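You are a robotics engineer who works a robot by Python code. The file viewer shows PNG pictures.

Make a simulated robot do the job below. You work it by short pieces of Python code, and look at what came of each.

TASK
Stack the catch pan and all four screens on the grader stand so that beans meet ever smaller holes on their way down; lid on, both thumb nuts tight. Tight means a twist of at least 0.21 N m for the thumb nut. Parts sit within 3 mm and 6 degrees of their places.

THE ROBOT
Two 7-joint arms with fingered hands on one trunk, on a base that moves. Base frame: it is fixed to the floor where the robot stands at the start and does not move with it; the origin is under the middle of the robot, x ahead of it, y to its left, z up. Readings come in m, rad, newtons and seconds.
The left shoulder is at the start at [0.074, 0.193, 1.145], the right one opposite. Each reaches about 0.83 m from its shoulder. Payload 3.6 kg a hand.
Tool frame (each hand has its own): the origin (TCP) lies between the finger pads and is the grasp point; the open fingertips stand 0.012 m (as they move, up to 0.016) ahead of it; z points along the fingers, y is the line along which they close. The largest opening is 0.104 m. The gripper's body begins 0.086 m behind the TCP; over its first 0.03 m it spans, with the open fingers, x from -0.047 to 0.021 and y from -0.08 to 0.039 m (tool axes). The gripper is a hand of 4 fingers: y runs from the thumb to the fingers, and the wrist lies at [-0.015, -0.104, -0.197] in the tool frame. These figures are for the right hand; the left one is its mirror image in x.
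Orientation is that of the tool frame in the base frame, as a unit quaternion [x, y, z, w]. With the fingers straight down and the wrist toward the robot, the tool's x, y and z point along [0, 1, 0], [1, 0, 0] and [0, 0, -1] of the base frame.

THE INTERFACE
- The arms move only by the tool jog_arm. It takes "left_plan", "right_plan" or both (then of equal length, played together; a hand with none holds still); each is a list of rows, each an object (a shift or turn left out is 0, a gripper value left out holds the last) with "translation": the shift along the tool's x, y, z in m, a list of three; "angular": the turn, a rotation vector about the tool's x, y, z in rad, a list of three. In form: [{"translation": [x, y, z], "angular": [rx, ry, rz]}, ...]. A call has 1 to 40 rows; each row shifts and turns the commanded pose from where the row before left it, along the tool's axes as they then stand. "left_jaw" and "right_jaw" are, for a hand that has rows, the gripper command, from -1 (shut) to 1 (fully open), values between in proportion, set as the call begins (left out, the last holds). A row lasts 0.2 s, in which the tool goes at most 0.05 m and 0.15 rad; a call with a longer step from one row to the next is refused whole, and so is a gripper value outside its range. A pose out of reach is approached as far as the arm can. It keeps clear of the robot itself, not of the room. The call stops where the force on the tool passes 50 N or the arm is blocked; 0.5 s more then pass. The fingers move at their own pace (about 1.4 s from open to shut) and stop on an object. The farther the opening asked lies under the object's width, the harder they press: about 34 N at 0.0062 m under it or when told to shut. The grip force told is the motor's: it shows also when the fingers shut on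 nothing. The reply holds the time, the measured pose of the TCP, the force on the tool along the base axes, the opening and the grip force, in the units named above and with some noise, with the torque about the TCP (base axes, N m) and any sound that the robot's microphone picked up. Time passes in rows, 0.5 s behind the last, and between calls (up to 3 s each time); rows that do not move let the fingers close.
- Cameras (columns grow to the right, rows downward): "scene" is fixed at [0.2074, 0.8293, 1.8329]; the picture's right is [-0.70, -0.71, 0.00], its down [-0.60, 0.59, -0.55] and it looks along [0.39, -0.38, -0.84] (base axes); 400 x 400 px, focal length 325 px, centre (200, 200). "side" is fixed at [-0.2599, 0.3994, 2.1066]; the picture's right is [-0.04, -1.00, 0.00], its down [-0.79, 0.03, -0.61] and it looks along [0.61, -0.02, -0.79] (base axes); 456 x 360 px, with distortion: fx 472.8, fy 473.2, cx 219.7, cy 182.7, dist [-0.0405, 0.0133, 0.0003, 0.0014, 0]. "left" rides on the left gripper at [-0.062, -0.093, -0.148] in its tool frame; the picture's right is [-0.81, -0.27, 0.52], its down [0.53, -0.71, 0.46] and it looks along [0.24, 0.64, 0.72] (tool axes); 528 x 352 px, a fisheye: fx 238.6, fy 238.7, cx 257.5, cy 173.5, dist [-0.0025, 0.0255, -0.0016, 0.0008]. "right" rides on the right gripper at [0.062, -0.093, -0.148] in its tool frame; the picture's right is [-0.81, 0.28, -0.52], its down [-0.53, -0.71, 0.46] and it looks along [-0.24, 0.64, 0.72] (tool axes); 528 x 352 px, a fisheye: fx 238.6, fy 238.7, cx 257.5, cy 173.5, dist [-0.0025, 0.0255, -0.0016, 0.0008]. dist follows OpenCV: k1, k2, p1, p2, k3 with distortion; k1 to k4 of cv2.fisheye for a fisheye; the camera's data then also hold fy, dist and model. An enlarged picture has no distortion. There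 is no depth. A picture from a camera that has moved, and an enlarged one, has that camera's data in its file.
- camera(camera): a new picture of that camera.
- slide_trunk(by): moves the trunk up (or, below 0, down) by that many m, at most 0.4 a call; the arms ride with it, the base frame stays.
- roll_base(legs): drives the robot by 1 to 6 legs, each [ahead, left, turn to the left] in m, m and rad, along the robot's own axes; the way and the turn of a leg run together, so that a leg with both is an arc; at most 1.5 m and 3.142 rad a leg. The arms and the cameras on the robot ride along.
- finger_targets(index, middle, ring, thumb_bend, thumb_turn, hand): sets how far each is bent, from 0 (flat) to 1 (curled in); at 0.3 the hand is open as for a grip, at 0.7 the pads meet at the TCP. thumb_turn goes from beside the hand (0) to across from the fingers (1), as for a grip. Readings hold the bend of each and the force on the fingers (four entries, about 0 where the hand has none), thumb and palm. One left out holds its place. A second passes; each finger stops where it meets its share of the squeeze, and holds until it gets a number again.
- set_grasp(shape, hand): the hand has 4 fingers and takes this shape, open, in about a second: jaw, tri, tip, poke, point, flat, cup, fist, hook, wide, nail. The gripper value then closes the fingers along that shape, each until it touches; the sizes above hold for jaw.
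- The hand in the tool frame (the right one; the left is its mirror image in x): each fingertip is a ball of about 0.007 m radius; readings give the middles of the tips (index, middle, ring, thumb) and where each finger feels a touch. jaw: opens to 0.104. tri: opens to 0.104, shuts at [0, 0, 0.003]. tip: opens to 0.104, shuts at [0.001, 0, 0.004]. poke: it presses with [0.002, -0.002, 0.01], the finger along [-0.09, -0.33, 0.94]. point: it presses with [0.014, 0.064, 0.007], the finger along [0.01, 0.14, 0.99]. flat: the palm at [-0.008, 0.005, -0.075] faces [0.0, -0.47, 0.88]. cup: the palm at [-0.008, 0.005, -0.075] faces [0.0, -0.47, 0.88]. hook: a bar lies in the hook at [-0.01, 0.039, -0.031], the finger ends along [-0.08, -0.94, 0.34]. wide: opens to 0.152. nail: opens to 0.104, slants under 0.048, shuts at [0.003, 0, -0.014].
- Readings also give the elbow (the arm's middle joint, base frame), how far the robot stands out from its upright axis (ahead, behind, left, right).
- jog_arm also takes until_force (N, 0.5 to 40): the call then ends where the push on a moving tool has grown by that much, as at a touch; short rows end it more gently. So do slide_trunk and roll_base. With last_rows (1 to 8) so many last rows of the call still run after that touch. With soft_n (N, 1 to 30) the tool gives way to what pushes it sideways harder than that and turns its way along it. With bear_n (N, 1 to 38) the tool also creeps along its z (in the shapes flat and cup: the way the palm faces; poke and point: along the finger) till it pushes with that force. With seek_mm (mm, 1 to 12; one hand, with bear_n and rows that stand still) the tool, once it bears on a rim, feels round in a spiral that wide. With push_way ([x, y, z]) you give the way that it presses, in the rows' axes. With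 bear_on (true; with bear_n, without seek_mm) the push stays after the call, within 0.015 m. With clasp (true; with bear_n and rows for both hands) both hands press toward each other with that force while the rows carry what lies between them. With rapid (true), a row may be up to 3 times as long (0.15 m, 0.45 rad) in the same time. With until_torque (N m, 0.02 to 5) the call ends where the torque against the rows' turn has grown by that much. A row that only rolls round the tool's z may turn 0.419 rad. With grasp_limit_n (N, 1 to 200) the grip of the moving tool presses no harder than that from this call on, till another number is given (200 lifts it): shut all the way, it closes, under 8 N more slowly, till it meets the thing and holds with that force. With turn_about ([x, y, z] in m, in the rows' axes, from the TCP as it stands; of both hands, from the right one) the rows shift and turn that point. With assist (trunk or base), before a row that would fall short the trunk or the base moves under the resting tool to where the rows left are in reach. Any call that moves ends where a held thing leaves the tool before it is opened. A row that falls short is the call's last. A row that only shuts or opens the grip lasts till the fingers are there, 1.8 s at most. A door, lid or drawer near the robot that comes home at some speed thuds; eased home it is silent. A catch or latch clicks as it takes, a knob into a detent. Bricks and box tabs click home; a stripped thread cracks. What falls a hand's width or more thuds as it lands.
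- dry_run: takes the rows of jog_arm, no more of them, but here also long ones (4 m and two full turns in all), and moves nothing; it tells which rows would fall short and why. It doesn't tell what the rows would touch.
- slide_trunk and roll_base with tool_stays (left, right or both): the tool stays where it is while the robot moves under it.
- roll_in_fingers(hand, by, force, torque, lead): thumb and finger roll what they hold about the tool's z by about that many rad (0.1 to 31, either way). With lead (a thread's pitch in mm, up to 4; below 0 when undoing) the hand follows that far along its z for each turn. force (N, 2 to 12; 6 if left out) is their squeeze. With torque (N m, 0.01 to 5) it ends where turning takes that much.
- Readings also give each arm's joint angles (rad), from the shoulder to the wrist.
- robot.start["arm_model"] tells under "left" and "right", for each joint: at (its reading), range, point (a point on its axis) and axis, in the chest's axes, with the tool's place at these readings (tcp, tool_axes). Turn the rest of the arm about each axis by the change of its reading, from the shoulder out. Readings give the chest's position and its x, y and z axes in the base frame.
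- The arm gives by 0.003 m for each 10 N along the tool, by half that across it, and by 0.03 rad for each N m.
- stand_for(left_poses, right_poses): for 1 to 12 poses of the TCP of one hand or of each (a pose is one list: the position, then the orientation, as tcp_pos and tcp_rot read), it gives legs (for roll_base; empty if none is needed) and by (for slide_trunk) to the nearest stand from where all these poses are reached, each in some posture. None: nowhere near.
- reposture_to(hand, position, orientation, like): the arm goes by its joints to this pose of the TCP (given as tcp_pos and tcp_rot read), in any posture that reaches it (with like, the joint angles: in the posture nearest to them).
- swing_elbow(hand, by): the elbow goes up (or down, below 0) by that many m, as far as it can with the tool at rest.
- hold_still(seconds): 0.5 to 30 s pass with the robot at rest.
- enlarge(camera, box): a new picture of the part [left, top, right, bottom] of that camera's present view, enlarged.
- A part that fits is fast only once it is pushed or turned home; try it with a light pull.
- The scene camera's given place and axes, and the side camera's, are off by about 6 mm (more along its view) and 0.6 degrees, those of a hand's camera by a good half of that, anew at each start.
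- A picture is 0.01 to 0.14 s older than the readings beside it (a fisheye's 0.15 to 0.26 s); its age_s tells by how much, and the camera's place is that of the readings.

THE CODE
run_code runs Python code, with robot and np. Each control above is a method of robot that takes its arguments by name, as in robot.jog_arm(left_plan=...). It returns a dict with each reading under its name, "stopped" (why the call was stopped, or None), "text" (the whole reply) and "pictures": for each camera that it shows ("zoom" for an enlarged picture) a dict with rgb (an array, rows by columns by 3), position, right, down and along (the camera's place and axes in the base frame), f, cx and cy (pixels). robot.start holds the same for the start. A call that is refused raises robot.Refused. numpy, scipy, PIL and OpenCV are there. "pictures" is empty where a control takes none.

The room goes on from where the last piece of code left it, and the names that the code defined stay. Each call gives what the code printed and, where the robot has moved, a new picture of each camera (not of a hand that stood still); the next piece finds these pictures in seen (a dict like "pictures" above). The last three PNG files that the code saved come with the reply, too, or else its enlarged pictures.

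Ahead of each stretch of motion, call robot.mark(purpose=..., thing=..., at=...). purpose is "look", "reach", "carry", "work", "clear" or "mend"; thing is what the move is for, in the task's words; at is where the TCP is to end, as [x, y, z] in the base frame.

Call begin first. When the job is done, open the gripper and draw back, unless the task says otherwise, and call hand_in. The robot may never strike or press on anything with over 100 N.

Request:
begin()

```text
The code runs in /workdir/runs/start0.
time_s: 0.0
left_tcp_pos: [0.32, 0.4853, 1.1159]
left_tcp_rot: [0.708, 0.706, 0.0, 0.0]
left_contact_force: [-0.2, 0.0, 0.5]
left_moment: [0.0, 0.03, -0.01]
left_gripper_width: 0.1037
left_grasp_force: 0.0
left_shape: jaw
left_bend: [0.3, 0.3, 0.3, 0.3, 0.97]
left_finger forces: [0.1, 0.1, 0.0, 0.1, 0.0, 0.0]
left_fingertips: [[-0.0061, 0.0576, 0.0027], [0.0109, 0.0593, 0.0037], [0.0281, 0.0603, -0.0004], [-0.0001, -0.0584, 0.0017]]
left_joint angles: [0.059, 1.246, 1.398, 1.983, 1.545, -1.874, 0.094]
left_elbow: [0.0442, 0.497, 1.0768]
right_tcp_pos: [0.3544, 0.0369, 1.1345]
right_tcp_rot: [0.708, 0.706, 0.0, 0.001]
right_contact_force: [0.1, -0.6, 0.3]
right_moment: [-0.03, 0.01, 0.01]
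right_gripper_width: 0.1034
right_grasp_force: 0.0
right_shape: jaw
right_bend: [0.3, 0.3, 0.3, 0.3, 0.97]
right_finger forces: [0.0, 0.0, 0.0, 0.1, 0.1, 0.0]
right_fingertips: [[0.0061, 0.0577, 0.0029], [-0.011, 0.0588, 0.0039], [-0.0277, 0.0582, -0.0005], [-0.0009, -0.059, 0.0023]]
right_joint angles: [2.449, 0.225, -1.159, 2.166, -1.623, 2.011, -1.272]
right_elbow: [0.3614, -0.2376, 1.2625]
trunk travel left (down, up): [-0.379, 0.157]
robot x, y, heading: [-0.0025, -0.0006, 0.001]
stands out: [0.437, 0.265, 0.577, 0.309]
chest position: [0.0572, 0.0007, 1.1549]
chest axes: [[0.8676, 0.0, -0.4973], [0.0, 1.0, 0.0], [0.4973, 0.0, 0.8676]]
at 0 s; pictures: scene, right, left, side
```

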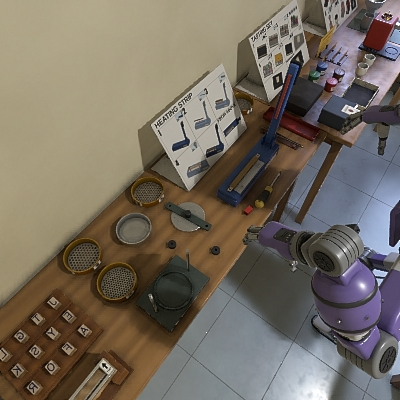

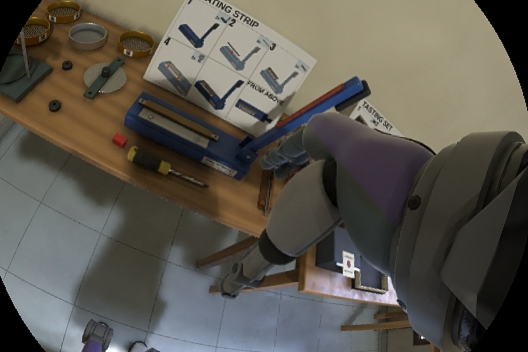

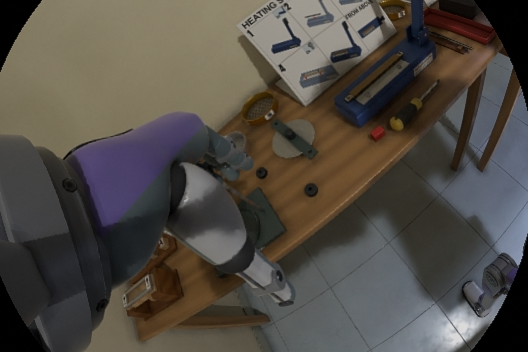

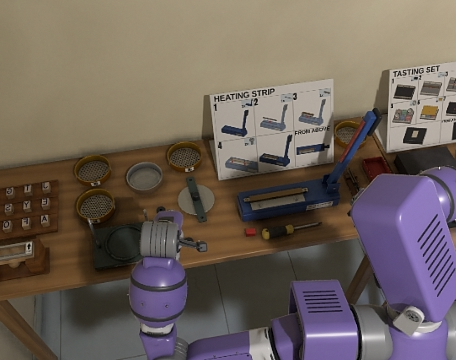

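```python
import numpy as np, cv2
from PIL import Image
print(robot.start.keys())
for k,v in robot.start['pictures'].items():
    print(k,{a:(b if a!='rgb' else b.shape) for a,b in v.items()})
print(robot.start['arm_model'])
z1=robot.enlarge(camera='scene',box=[50,160,250,360])
print({a:(b if a!='rgb' else b.shape) for a,b in z1['pictures']['zoom'].items()})
z2=robot.enlarge(camera='side',box=[60,130,230,280])
z3=robot.enlarge(camera='side',box=[300,90,420,200])
```

```text
dict_keys(['stopped', 'text', 'time_s', 'left_tcp_pos', 'left_tcp_rot', 'left_contact_force', 'left_moment', 'left_gripper_width', 'left_grasp_force', 'left_shape', 'left_bend', 'left_finger forces', 'left_fingertips', 'left_joint angles', 'left_elbow', 'right_tcp_pos', 'right_tcp_rot', 'right_contact_force', 'right_moment', 'right_gripper_width', 'right_grasp_force', 'right_shape', 'right_bend', 'right_finger forces', 'right_fingertips', 'right_joint angles', 'right_elbow', 'trunk travel left (down, up)', 'robot x, y, heading', 'stands out', 'chest position', 'chest axes', 'pictures', 'arm_model'])
scene {'position': array([0.2074, 0.8293, 1.8329]), 'right': array([-0.7028, -0.7114,  0.    ]), 'down': array([-0.5964,  0.5892, -0.5451]), 'along': array([ 0.3878, -0.3831, -0.8383]), 'f': 324.6, 'cx': 200.0, 'cy': 200.0, 'age_s': 0.024, 'rgb': (400, 400, 3)}
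right {'position': array([0.261 , 0.0998, 1.2835]), 'right': array([ 0.2758, -0.8097,  0.5179]), 'down': array([-0.7136, -0.5335, -0.4541]), 'along': array([ 0.644 , -0.2444, -0.725 ]), 'f': 238.6, 'cx': 257.5, 'cy': 173.5, 'fy': 238.7, 'dist': array([-0.0025,  0.0255, -0.0016,  0.0008]), 'model': 'fisheye', 'age_s': 0.237, 'rgb': (352, 528, 3)}
left {'position': array([0.2277, 0.4226, 1.2621]), 'right': array([-0.2762, -0.8093, -0.5183]), 'down': array([-0.7126,  0.5344, -0.4545]), 'along': array([ 0.6448,  0.2438, -0.7243]), 'f': 238.6, 'cx': 257.5, 'cy': 173.5, 'fy': 238.7, 'dist': array([-0.0025,  0.0255, -0.0016,  0.0008]), 'model': 'fisheye', 'age_s': 0.173, 'rgb': (352, 528, 3)}
side {'position': array([-0.2599,  0.3994,  2.1066]), 'right': array([-0.0399, -0.9992,  0.    ]), 'down': array([-0.7902,  0.0316, -0.6121]), 'along': array([ 0.6116, -0.0244, -0.7908]), 'f': 472.8, 'cx': 219.7, 'cy': 182.7, 'fy': 473.2, 'dist': array([-0.0405,  0.0133,  0.0003,  0.0014,  0.    ]), 'model': 'radial', 'age_s': 0.034, 'rgb': (360, 456, 3)}
{'left': {'at': [0.05882, 1.24564, 1.39853, 1.98217, 1.54462, -1.87396, 0.09407], 'range': [[-1.15192, 2.96706], [-0.40143, 2.56563], [-2.56563, 2.56563], [0.03491, 2.51327], [-2.86234, 2.86234], [-2.00713, 2.00713], [-3.00197, 3.00197]], 'point': [[0.02, 0.1246, 0.0], [0.02, 0.1926, 0.0], [0.0218, 0.2813, -0.0299], [0.0292, 0.4974, -0.0721], [0.0402, 0.5181, 0.0217], [0.0597, 0.5004, 0.2158], [0.1102, 0.5004, 0.1942]], 'axis': [[0.0, -1.0, 0.0], [0.9983, 0.0, 0.0587], [-0.0188, -0.9476, 0.319], [0.993, -0.0548, -0.1043], [-0.0991, 0.0904, -0.991], [-0.0377, -0.9955, -0.0871], [-0.9194, 0.0005, 0.3933]], 'slides': [False, False, False, False, False, False, False], 'tcp': [0.2484, 0.4853, 0.0967], 'tool_axes': [[0.0008, 1.0, 0.0006], [0.8674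, -0.001, 0.4976], [0.4976, 0.0002, -0.8674]]}, 'right': {'at': [2.44852, 0.22585, -1.1596, 2.1656, -1.62316, 2.00992, -1.27165], 'range': [[-1.15192, 2.96706], [-0.40143, 2.56563], [-2.56563, 2.56563], [0.03491, 2.51327], [-2.86234, 2.86234], [-2.00713, 2.00713], [-3.00197, 3.00197]], 'point': [[0.02, -0.1246, 0.0], [0.02, -0.1926, 0.0], [0.0783, -0.2136, 0.0702], [0.2091, -0.2364, 0.246], [0.1757, -0.1475, 0.2637], [0.0787, 0.022, 0.2484], [0.1293, 0.0219, 0.2268]], 'axis': [[0.0, -1.0, 0.0], [0.7693, 0.0, -0.6389], [0.6227, -0.2239, 0.7498], [-0.7624, -0.3896, 0.5168], [-0.495, 0.8654, -0.0778], [-0.3764, -0.2943, -0.8785], [0.9193, -0.0009, -0.3936]], 'slides': [False, False, False, False, False, False, False], 'tcp': [0.2675, 0.0368, 0.1292], 'tool_axes': [[0.001, 1.0, 0.0001], [0.8676, -0.001, 0.4973], [0.4973, -0.0004, -0.8676]]}}
{'position': array([0.2074, 0.8293, 1.8329]), 'right': array([-0.7028, -0.7114,  0.    ]), 'down': array([-0.5964,  0.5892, -0.5451]), 'along': array([ 0.3878, -0.3831, -0.8383]), 'f': 649.3, 'cx': 300.0, 'cy': 80.0, 'age_s': 0.024, 'rgb': (400, 400, 3)}
at 0 s; pictures: 002_zoom.png, 003_zoom.png, 004_zoom.png
```

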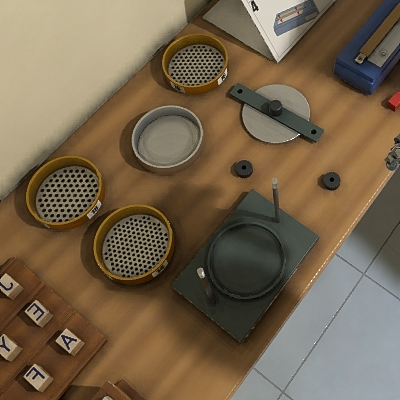

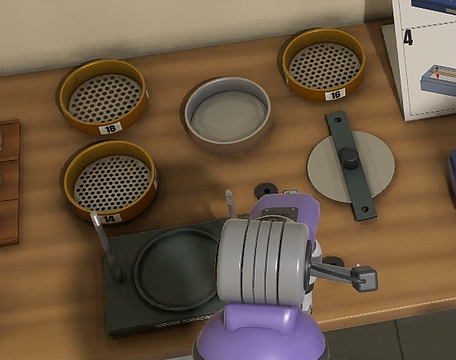

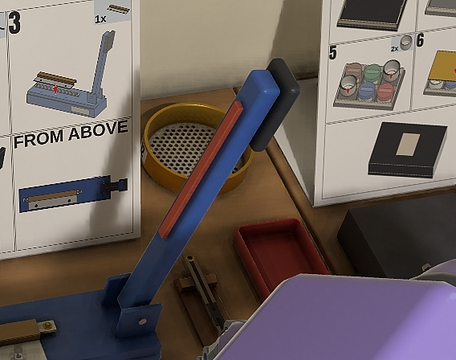

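```python
import os
def save(name,img,scale=2):
    im=Image.fromarray(img)
    if scale!=1: im=im.resize((im.width*scale,im.height*scale),Image.LANCZOS)
    im.save(name)
Z={}
def zoom(cam,box,key=None):
    r=robot.enlarge(camera=cam,box=box)
    p=r['pictures']['zoom']
    if key: Z[key]=p
    return p
a=zoom('side',[60,145,136,205],'sA')
b=zoom('side',[60,180,136,240],'sB')
c=zoom('side',[146,130,222,190],'sC')
d=zoom('side',[315,105,391,165],'sD')
save('m1.png',np.vstack([np.hstack([a['rgb'],b['rgb']]),np.hstack([c['rgb'],d['rgb']])]),1)
a=zoom('scene',[50,225,117,292],'cA')
b=zoom('scene',[83,250,150,317],'cB')
c=zoom('scene',[115,160,182,227],'cC')
d=zoom('scene',[210,70,277,137],'cD')
save('m2.png',np.vstack([np.hstack([a['rgb'],b['rgb']]),np.hstack([c['rgb'],d['rgb']])]),1)
```

```text
at 0 s; pictures: m1.png, m2.png
```

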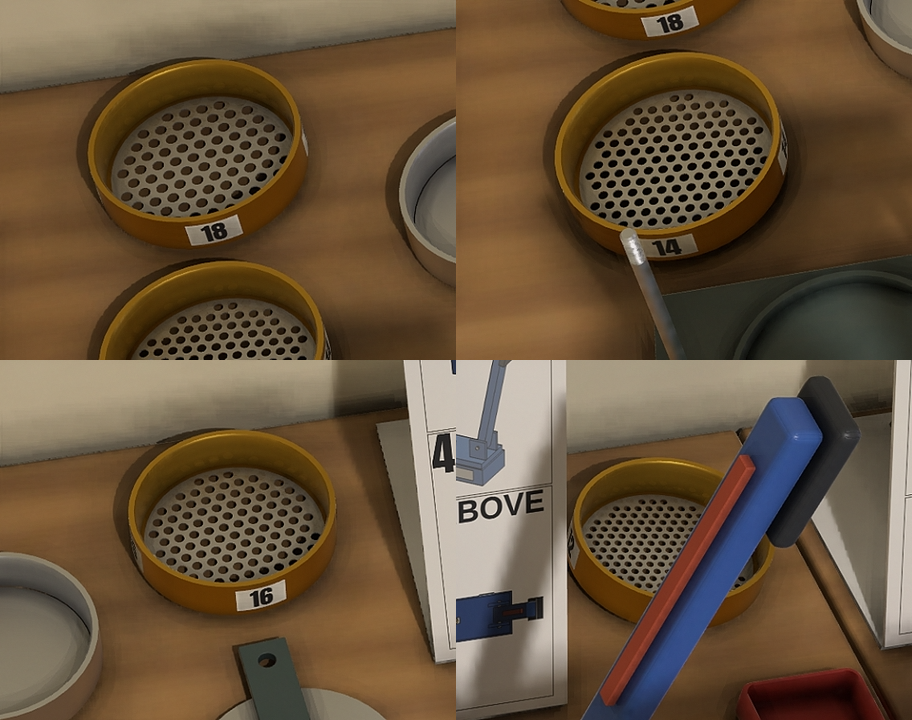

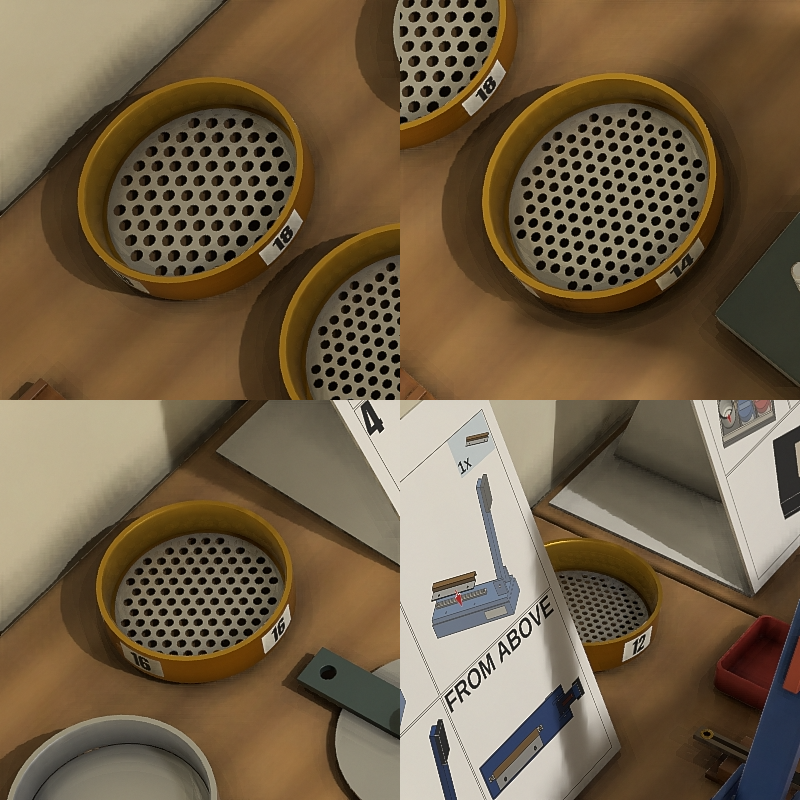

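```python
a=zoom('scene',[130,240,215,325],'cS')
b=zoom('scene',[155,190,222,257],'cL')
c=zoom('scene',[100,195,167,262],'cP')
d=zoom('scene',[160,220,227,287],'cN')
save('m1.png',np.vstack([np.hstack([a['rgb'],b['rgb']]),np.hstack([c['rgb'],d['rgb']])]),2)
a=zoom('side',[80,208,168,278],'sS')
b=zoom('side',[158,168,234,228],'sL')
c=zoom('side',[106,148,182,208],'sP')
d=zoom('side',[146,192,222,252],'sN')
save('m2.png',np.vstack([np.hstack([a['rgb'],b['rgb']]),np.hstack([c['rgb'],d['rgb']])]),2)
a=zoom('left',[215,80,365,180],'lA')
b=zoom('left',[200,150,350,250],'lB')
c=zoom('right',[0,0,165,110],'rA')
d=zoom('left',[330,0,480,100],'lC')
save('m3.png',np.vstack([np.hstack([a['rgb'],b['rgb']]),np.hstack([c['rgb'],d['rgb']])]),1)
for k in Z: print(k,Z[k]['f'],Z[k]['cx'],Z[k]['cy'],Z[k]['rgb'].shape, Z[k]['along'])
```

```text
sA 2803.6 953.0 225.8 (360, 456, 3) [ 0.6116 -0.0244 -0.7908]
sB 2803.6 953.0 17.2 (360, 456, 3) [ 0.6116 -0.0244 -0.7908]
sC 2831.6 442.3 315.9 (360, 456, 3) [ 0.6116 -0.0244 -0.7908]
sD 2812.8 -567.7 464.8 (360, 456, 3) [ 0.6116 -0.0244 -0.7908]
cA 1938.1 895.5 -149.3 (400, 400, 3) [ 0.3878 -0.3831 -0.8383]
cB 1938.1 698.5 -298.5 (400, 400, 3) [ 0.3878 -0.3831 -0.8383]
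cC 1938.1 507.5 238.8 (400, 400, 3) [ 0.3878 -0.3831 -0.8383]
cD 1938.1 -59.7 776.1 (400, 400, 3) [ 0.3878 -0.3831 -0.8383]
cS 1527.7 329.4 -188.2 (400, 400, 3) [ 0.3878 -0.3831 -0.8383]
cL 1938.1 268.7 59.7 (400, 400, 3) [ 0.3878 -0.3831 -0.8383]
cP 1938.1 597.0 29.9 (400, 400, 3) [ 0.3878 -0.3831 -0.8383]
cN 1938.1 238.8 -119.4 (400, 400, 3) [ 0.3878 -0.3831 -0.8383]
sS 2412.8 718.7 -129.0 (360, 456, 3) [ 0.6116 -0.0244 -0.7908]
sL 2834.2 370.2 88.1 (360, 456, 3) [ 0.6116 -0.0244 -0.7908]
sP 2822.2 680.9 208.0 (360, 456, 3) [ 0.6116 -0.0244 -0.7908]
sN 2830.2 442.1 -55.7 (360, 456, 3) [ 0.6116 -0.0244 -0.7908]
lA 752.4 142.8 420.2 (528, 528, 3) [ 0.6448  0.2438 -0.7243]
lB 778.3 198.2 168.0 (528, 528, 3) [ 0.6448  0.2438 -0.7243]
rA 284.3 609.4 609.4 (528, 528, 3) [ 0.644  -0.2444 -0.725 ]
lC 290.1 -94.3 621.9 (528, 528, 3) [ 0.6448  0.2438 -0.7243]
at 0 s; pictures: m1.png, m2.png, m3.png
```

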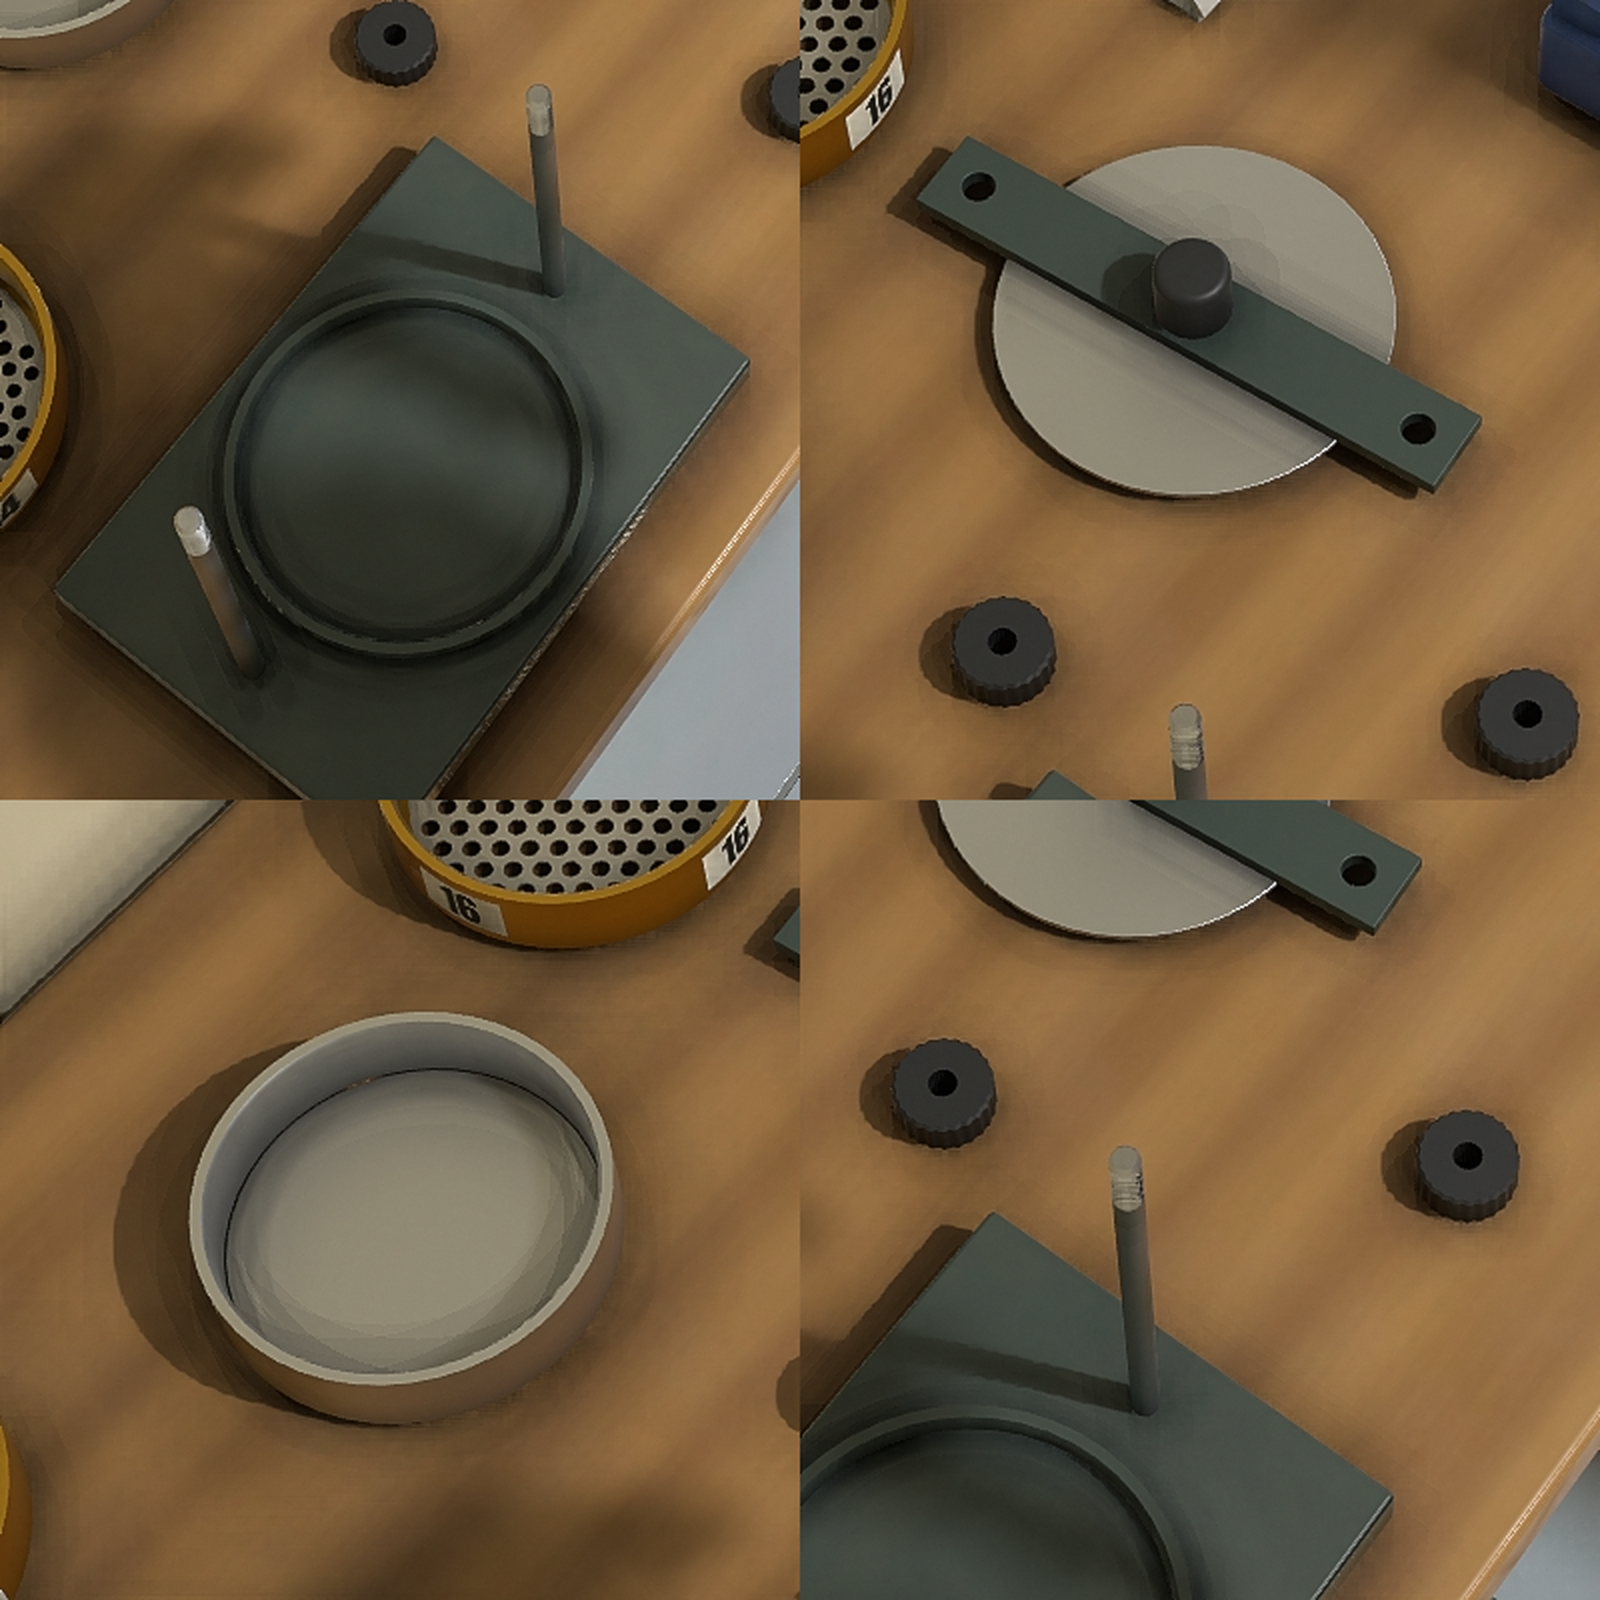

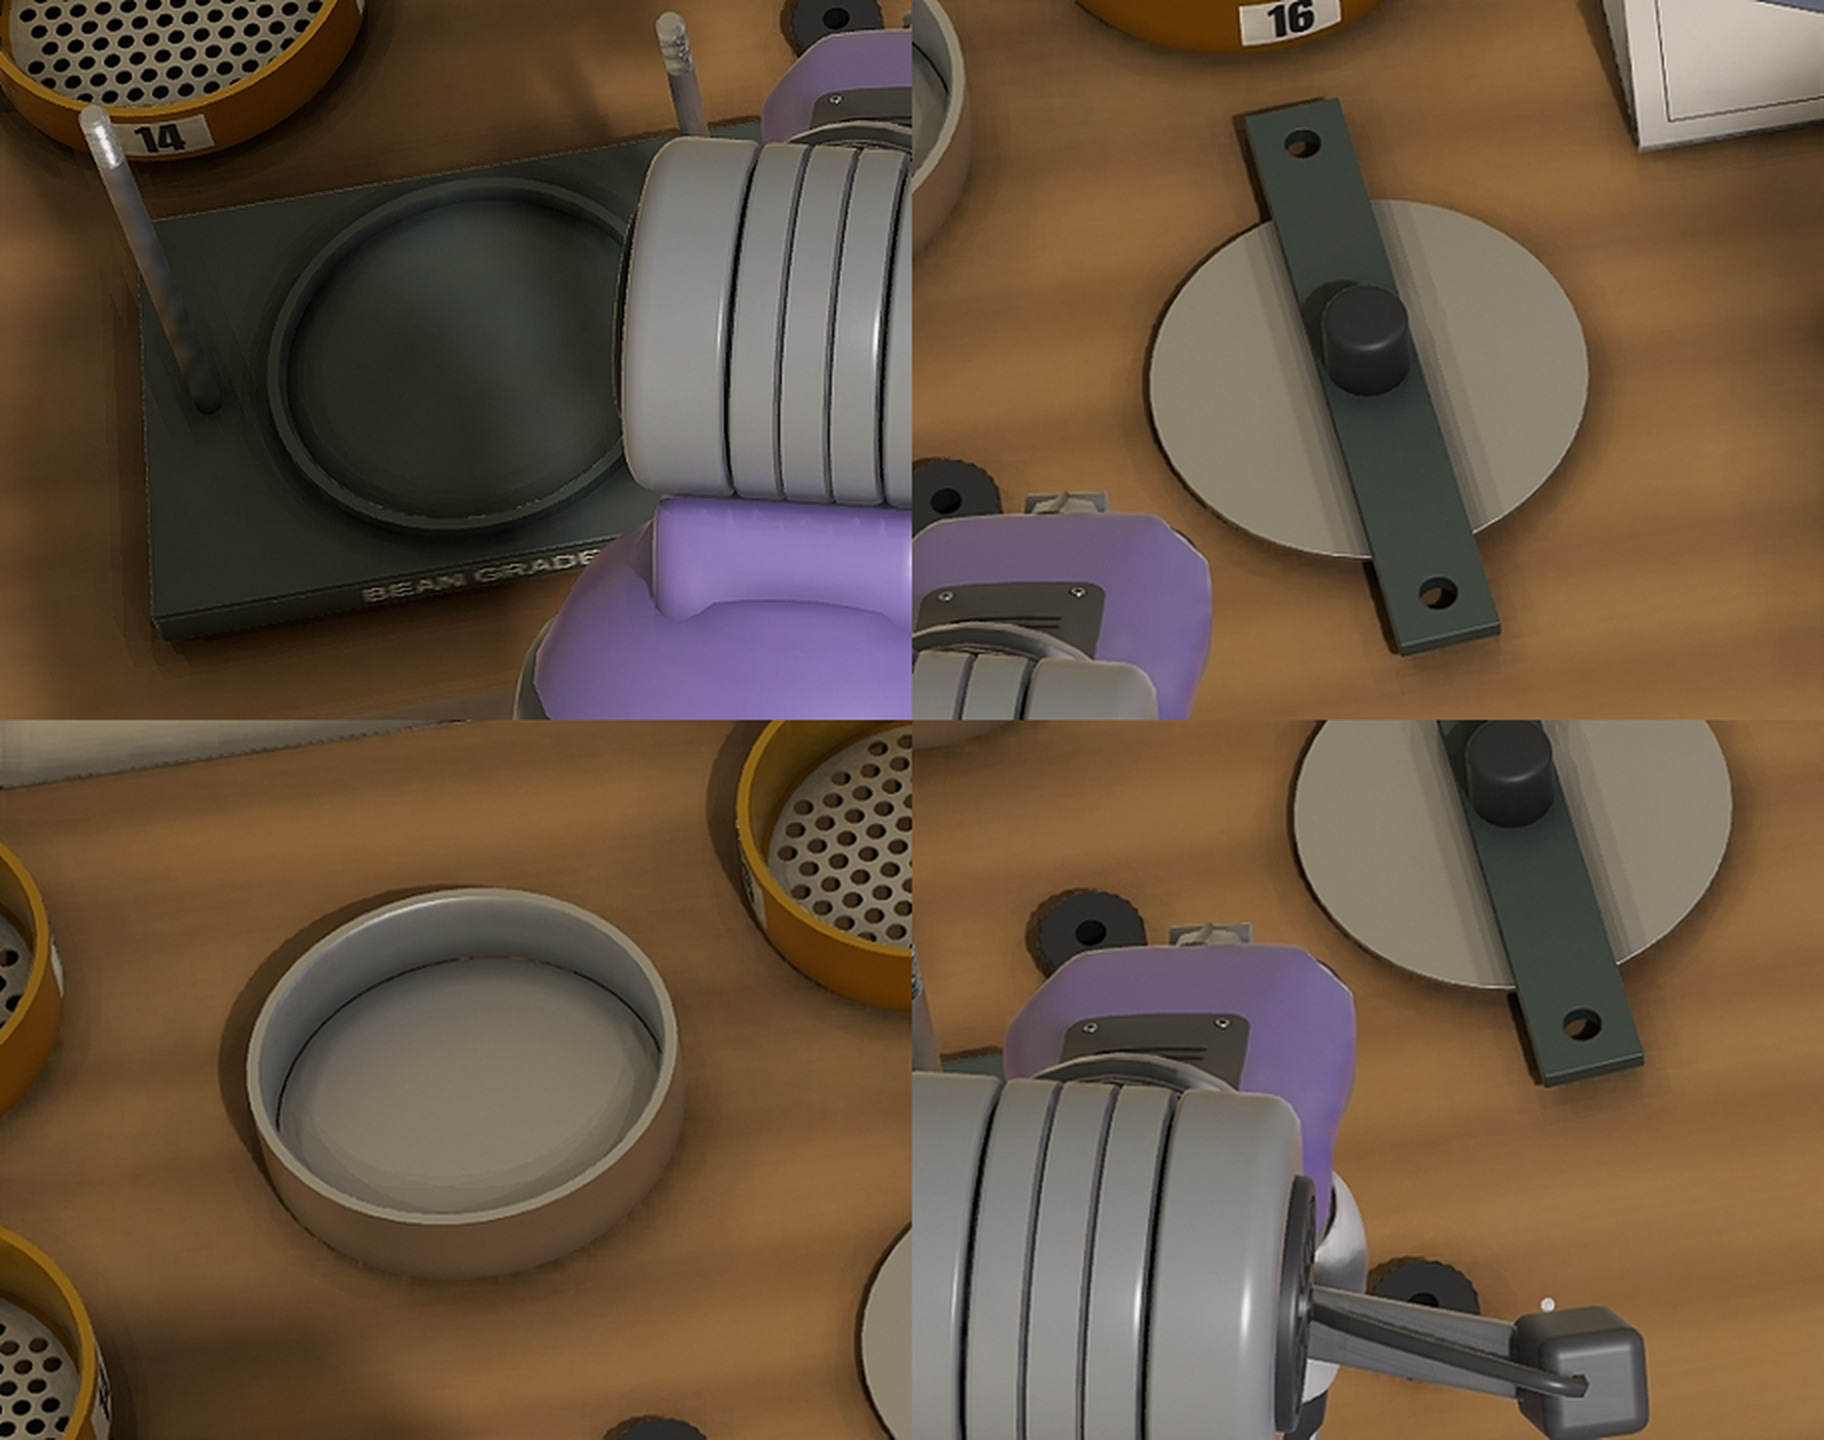

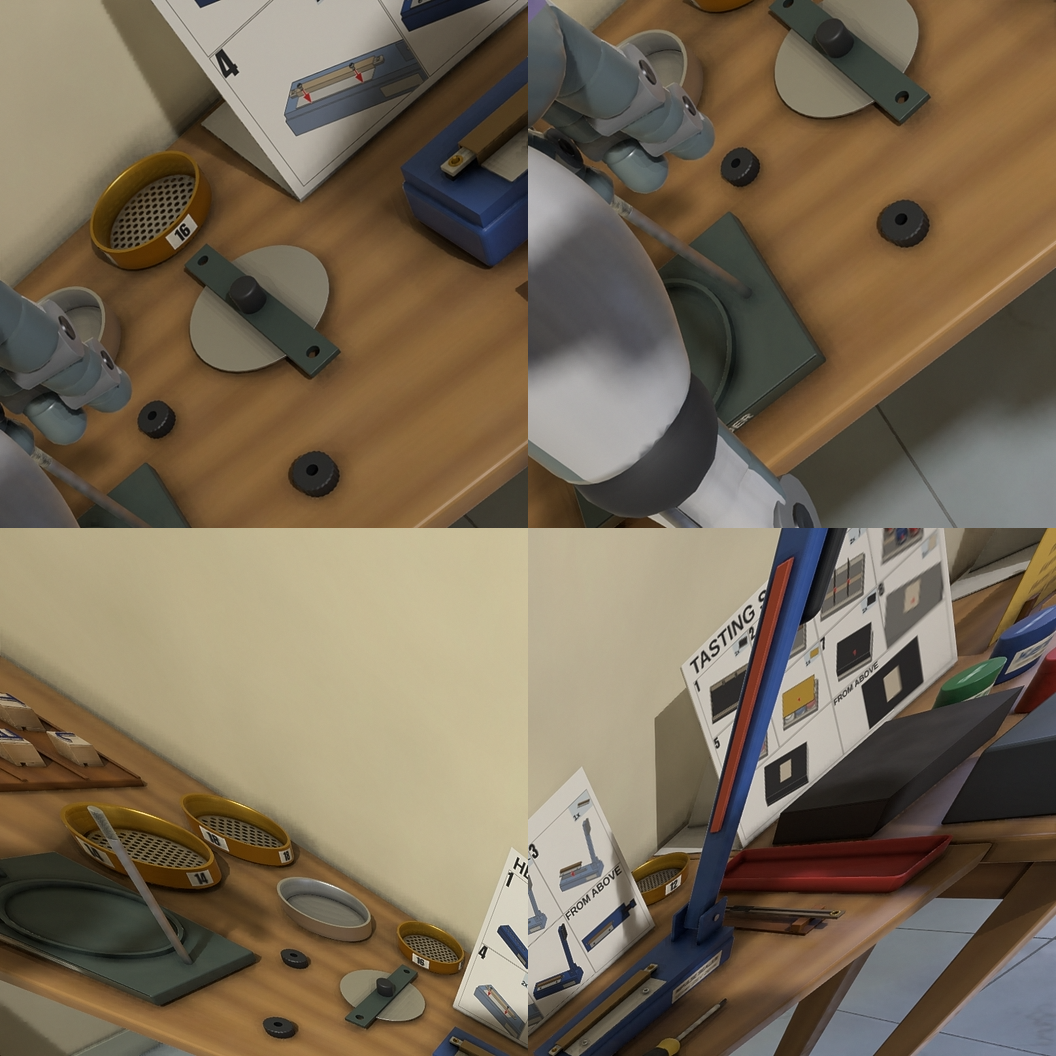

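```python
from scipy.spatial.transform import Rotation as Rot
from scipy.optimize import least_squares
def Rm(p): return np.array([p['right'],p['down'],p['along']]).T  # cam->base
def ray(p,u,v):
    if p.get('model')=='fisheye':
        K=np.array([[p['f'],0,p['cx']],[0,p['fy'],p['cy']],[0,0,1]])
        x=cv2.fisheye.undistortPoints(np.array([[[u,v]]],float),K,np.array(p['dist']))[0,0]
    elif p.get('model')=='radial':
        K=np.array([[p['f'],0,p['cx']],[0,p['fy'],p['cy']],[0,0,1]])
        x=cv2.undistortPoints(np.array([[[u,v]]],float),K,np.array(p['dist']))[0,0]
    else: x=np.array([(u-p['cx'])/p['f'],(v-p['cy'])/p['f']])
    d=Rm(p)@np.array([x[0],x[1],1.]); return np.array(p['position'],float),d/np.linalg.norm(d)
def tri(rs):
    A=np.zeros((3,3));b=np.zeros(3)
    for o,d in rs:
        M=np.eye(3)-np.outer(d,d);A+=M;b+=M@o
    X=np.linalg.solve(A,b)
    return X,[round(1000*np.linalg.norm(np.cross(X-o,d)),1) for o,d in rs]
def onz(p,u,v,z):
    o,d=ray(p,u,v); return o+d*(z-o[2])/d[2]
np.set_printoptions(precision=4,suppress=True,linewidth=150)
obs={
'postRtop':[('cS',539/2,96/2),('sS',670/2,23/2),('rA',92,809-528)],
'postLtop':[('cS',188/2,520/2),('sS',93/2,119/2)],
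'postLbot':[('cS',253/2,668/2),('sS',208/2,403/2)],
'postRbot':[('cS',553/2,288/2),('lB',745-528,292),('rA',187,961-528)],
'holeF':[('cL',178/2,186/2),('sL',(1302-912)/2,142/2),('lA',202,260)],
'holeN':[('cL',618/2,428/2),('sL',(1438-912)/2,593/2),('lA',313,352)],
'knob':[('cL',392/2,270/2),('sL',(1366-912)/2,316/2),('lA',241,289)],
'nut1':[('cL',202/2,640/2),('sL',(946-912)/2,501/2),('lA',152,416),('rA',292,955-528)],
'nut2':[('cL',727/2,713/2),('lA',313,470),('rA',278,1024-528)],
'cFR':[('cS',434/2,137/2),('lB',729-528,212)],
'cNR':[('cS',749/2,361/2),('lB',825-528,356),('rA',163,1000-528)],
}
for k,o in obs.items():
    print(k,*tri([ray(Z[c],u,v) for c,u,v in o]))
a=zoom('left',[260,120,320,160],'lL')
b=zoom('left',[245,160,325,213],'lN')
c=zoom('right',[75,50,135,105],'rL')
d=zoom('right',[40,55,90,115],'rN')
save('m3.png',np.vstack([np.hstack([a['rgb'],b['rgb']]),np.hstack([c['rgb'],d['rgb']])]),1)
```

```text
postRtop [0.5116 0.5843 0.9842] [np.float64(6.7), np.float64(4.3), np.float64(2.8)]
postLtop [0.4808 0.742  0.9935] [np.float64(4.2), np.float64(4.2)]
postLbot [0.4798 0.7417 0.8399] [np.float64(4.6), np.float64(4.6)]
postRbot [0.5101 0.5868 0.8266] [np.float64(5.4), np.float64(2.2), np.float64(6.0)]
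holeF [0.7378 0.4632 0.8261] [np.float64(4.1), np.float64(7.9), np.float64(4.2)]
holeN [0.5824 0.427  0.8274] [np.float64(3.6), np.float64(7.0), np.float64(3.4)]
knob [0.6599 0.4454 0.8468] [np.float64(3.7), np.float64(8.3), np.float64(5.1)]
nut1 [0.6218 0.5594 0.8213] [np.float64(5.1), np.float64(6.3), np.float64(4.2), np.float64(2.7)]
nut2 [0.5003 0.4692 0.8197] [np.float64(4.7), np.float64(2.4), np.float64(5.8)]
cFR [0.5741 0.5788 0.8296] [np.float64(0.7), np.float64(0.7)]
cNR [0.4479 0.5547 0.8162] [np.float64(6.4), np.float64(3.7), np.float64(9.6)]
at 0 s; pictures: m3.png
```

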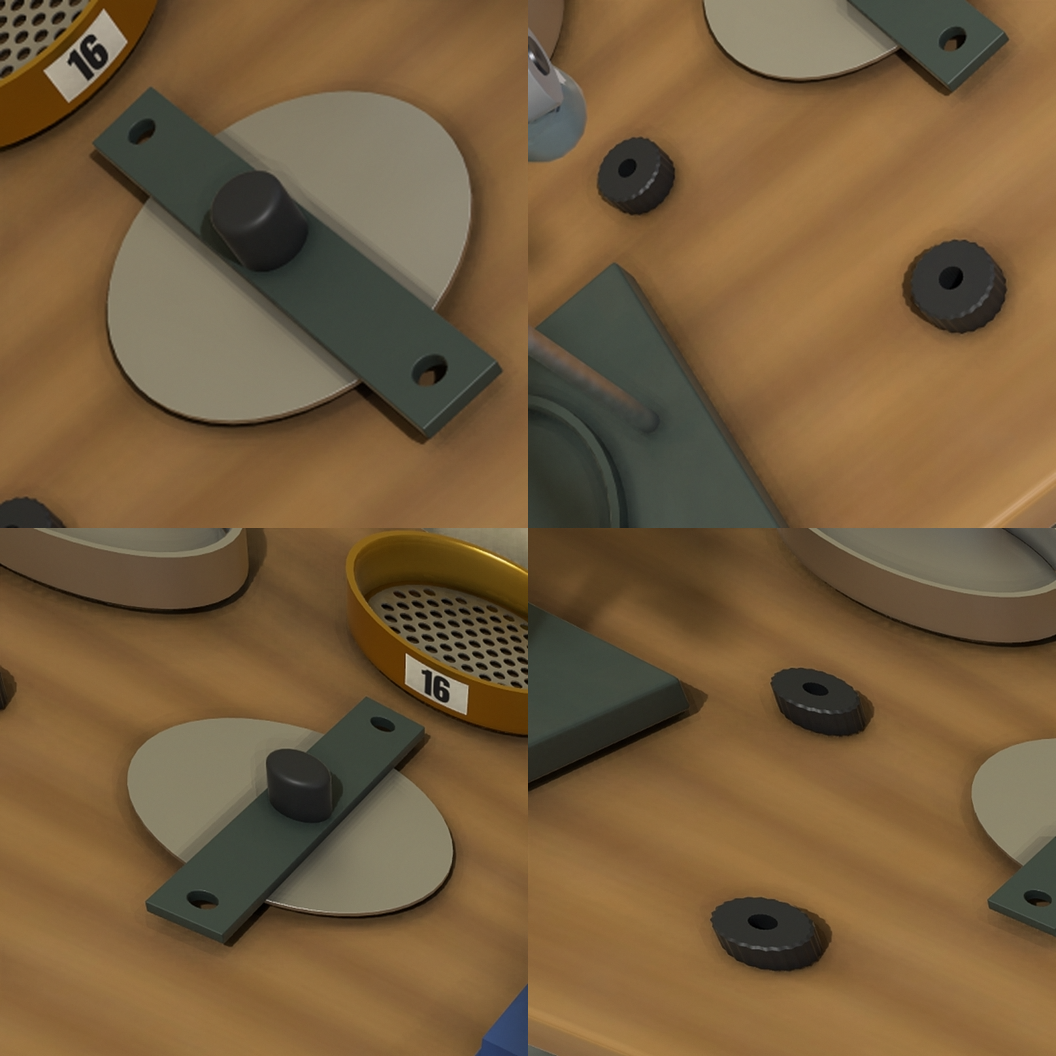

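```python
a=zoom('scene',[205,50,345,190],'cR')
b=zoom('scene',[140,55,290,205],'cH')
c=zoom('scene',[210,160,290,240],'cT')
d=zoom('scene',[0,280,120,400],'cW')
save('m1.png',np.vstack([np.hstack([a['rgb'],b['rgb']]),np.hstack([c['rgb'],d['rgb']])]),2)
a=zoom('side',[304,60,456,180],'sR')
b=zoom('side',[195,70,347,190],'sH')
c=zoom('side',[228,165,342,255],'sT')
d=zoom('side',[0,170,114,260],'sW')
save('m2.png',np.vstack([np.hstack([a['rgb'],b['rgb']]),np.hstack([c['rgb'],d['rgb']])]),2)
a=zoom('right',[230,60,380,210],'rR')
b=zoom('right',[135,0,320,150],'rH')
c=zoom('right',[100,100,220,200],'rT')
d=zoom('left',[325,40,445,150],'lT')
save('m3.png',np.vstack([np.hstack([a['rgb'],b['rgb']]),np.hstack([c['rgb'],d['rgb']])]),2)
```

```text
at 0 s; pictures: m1.png, m2.png
```

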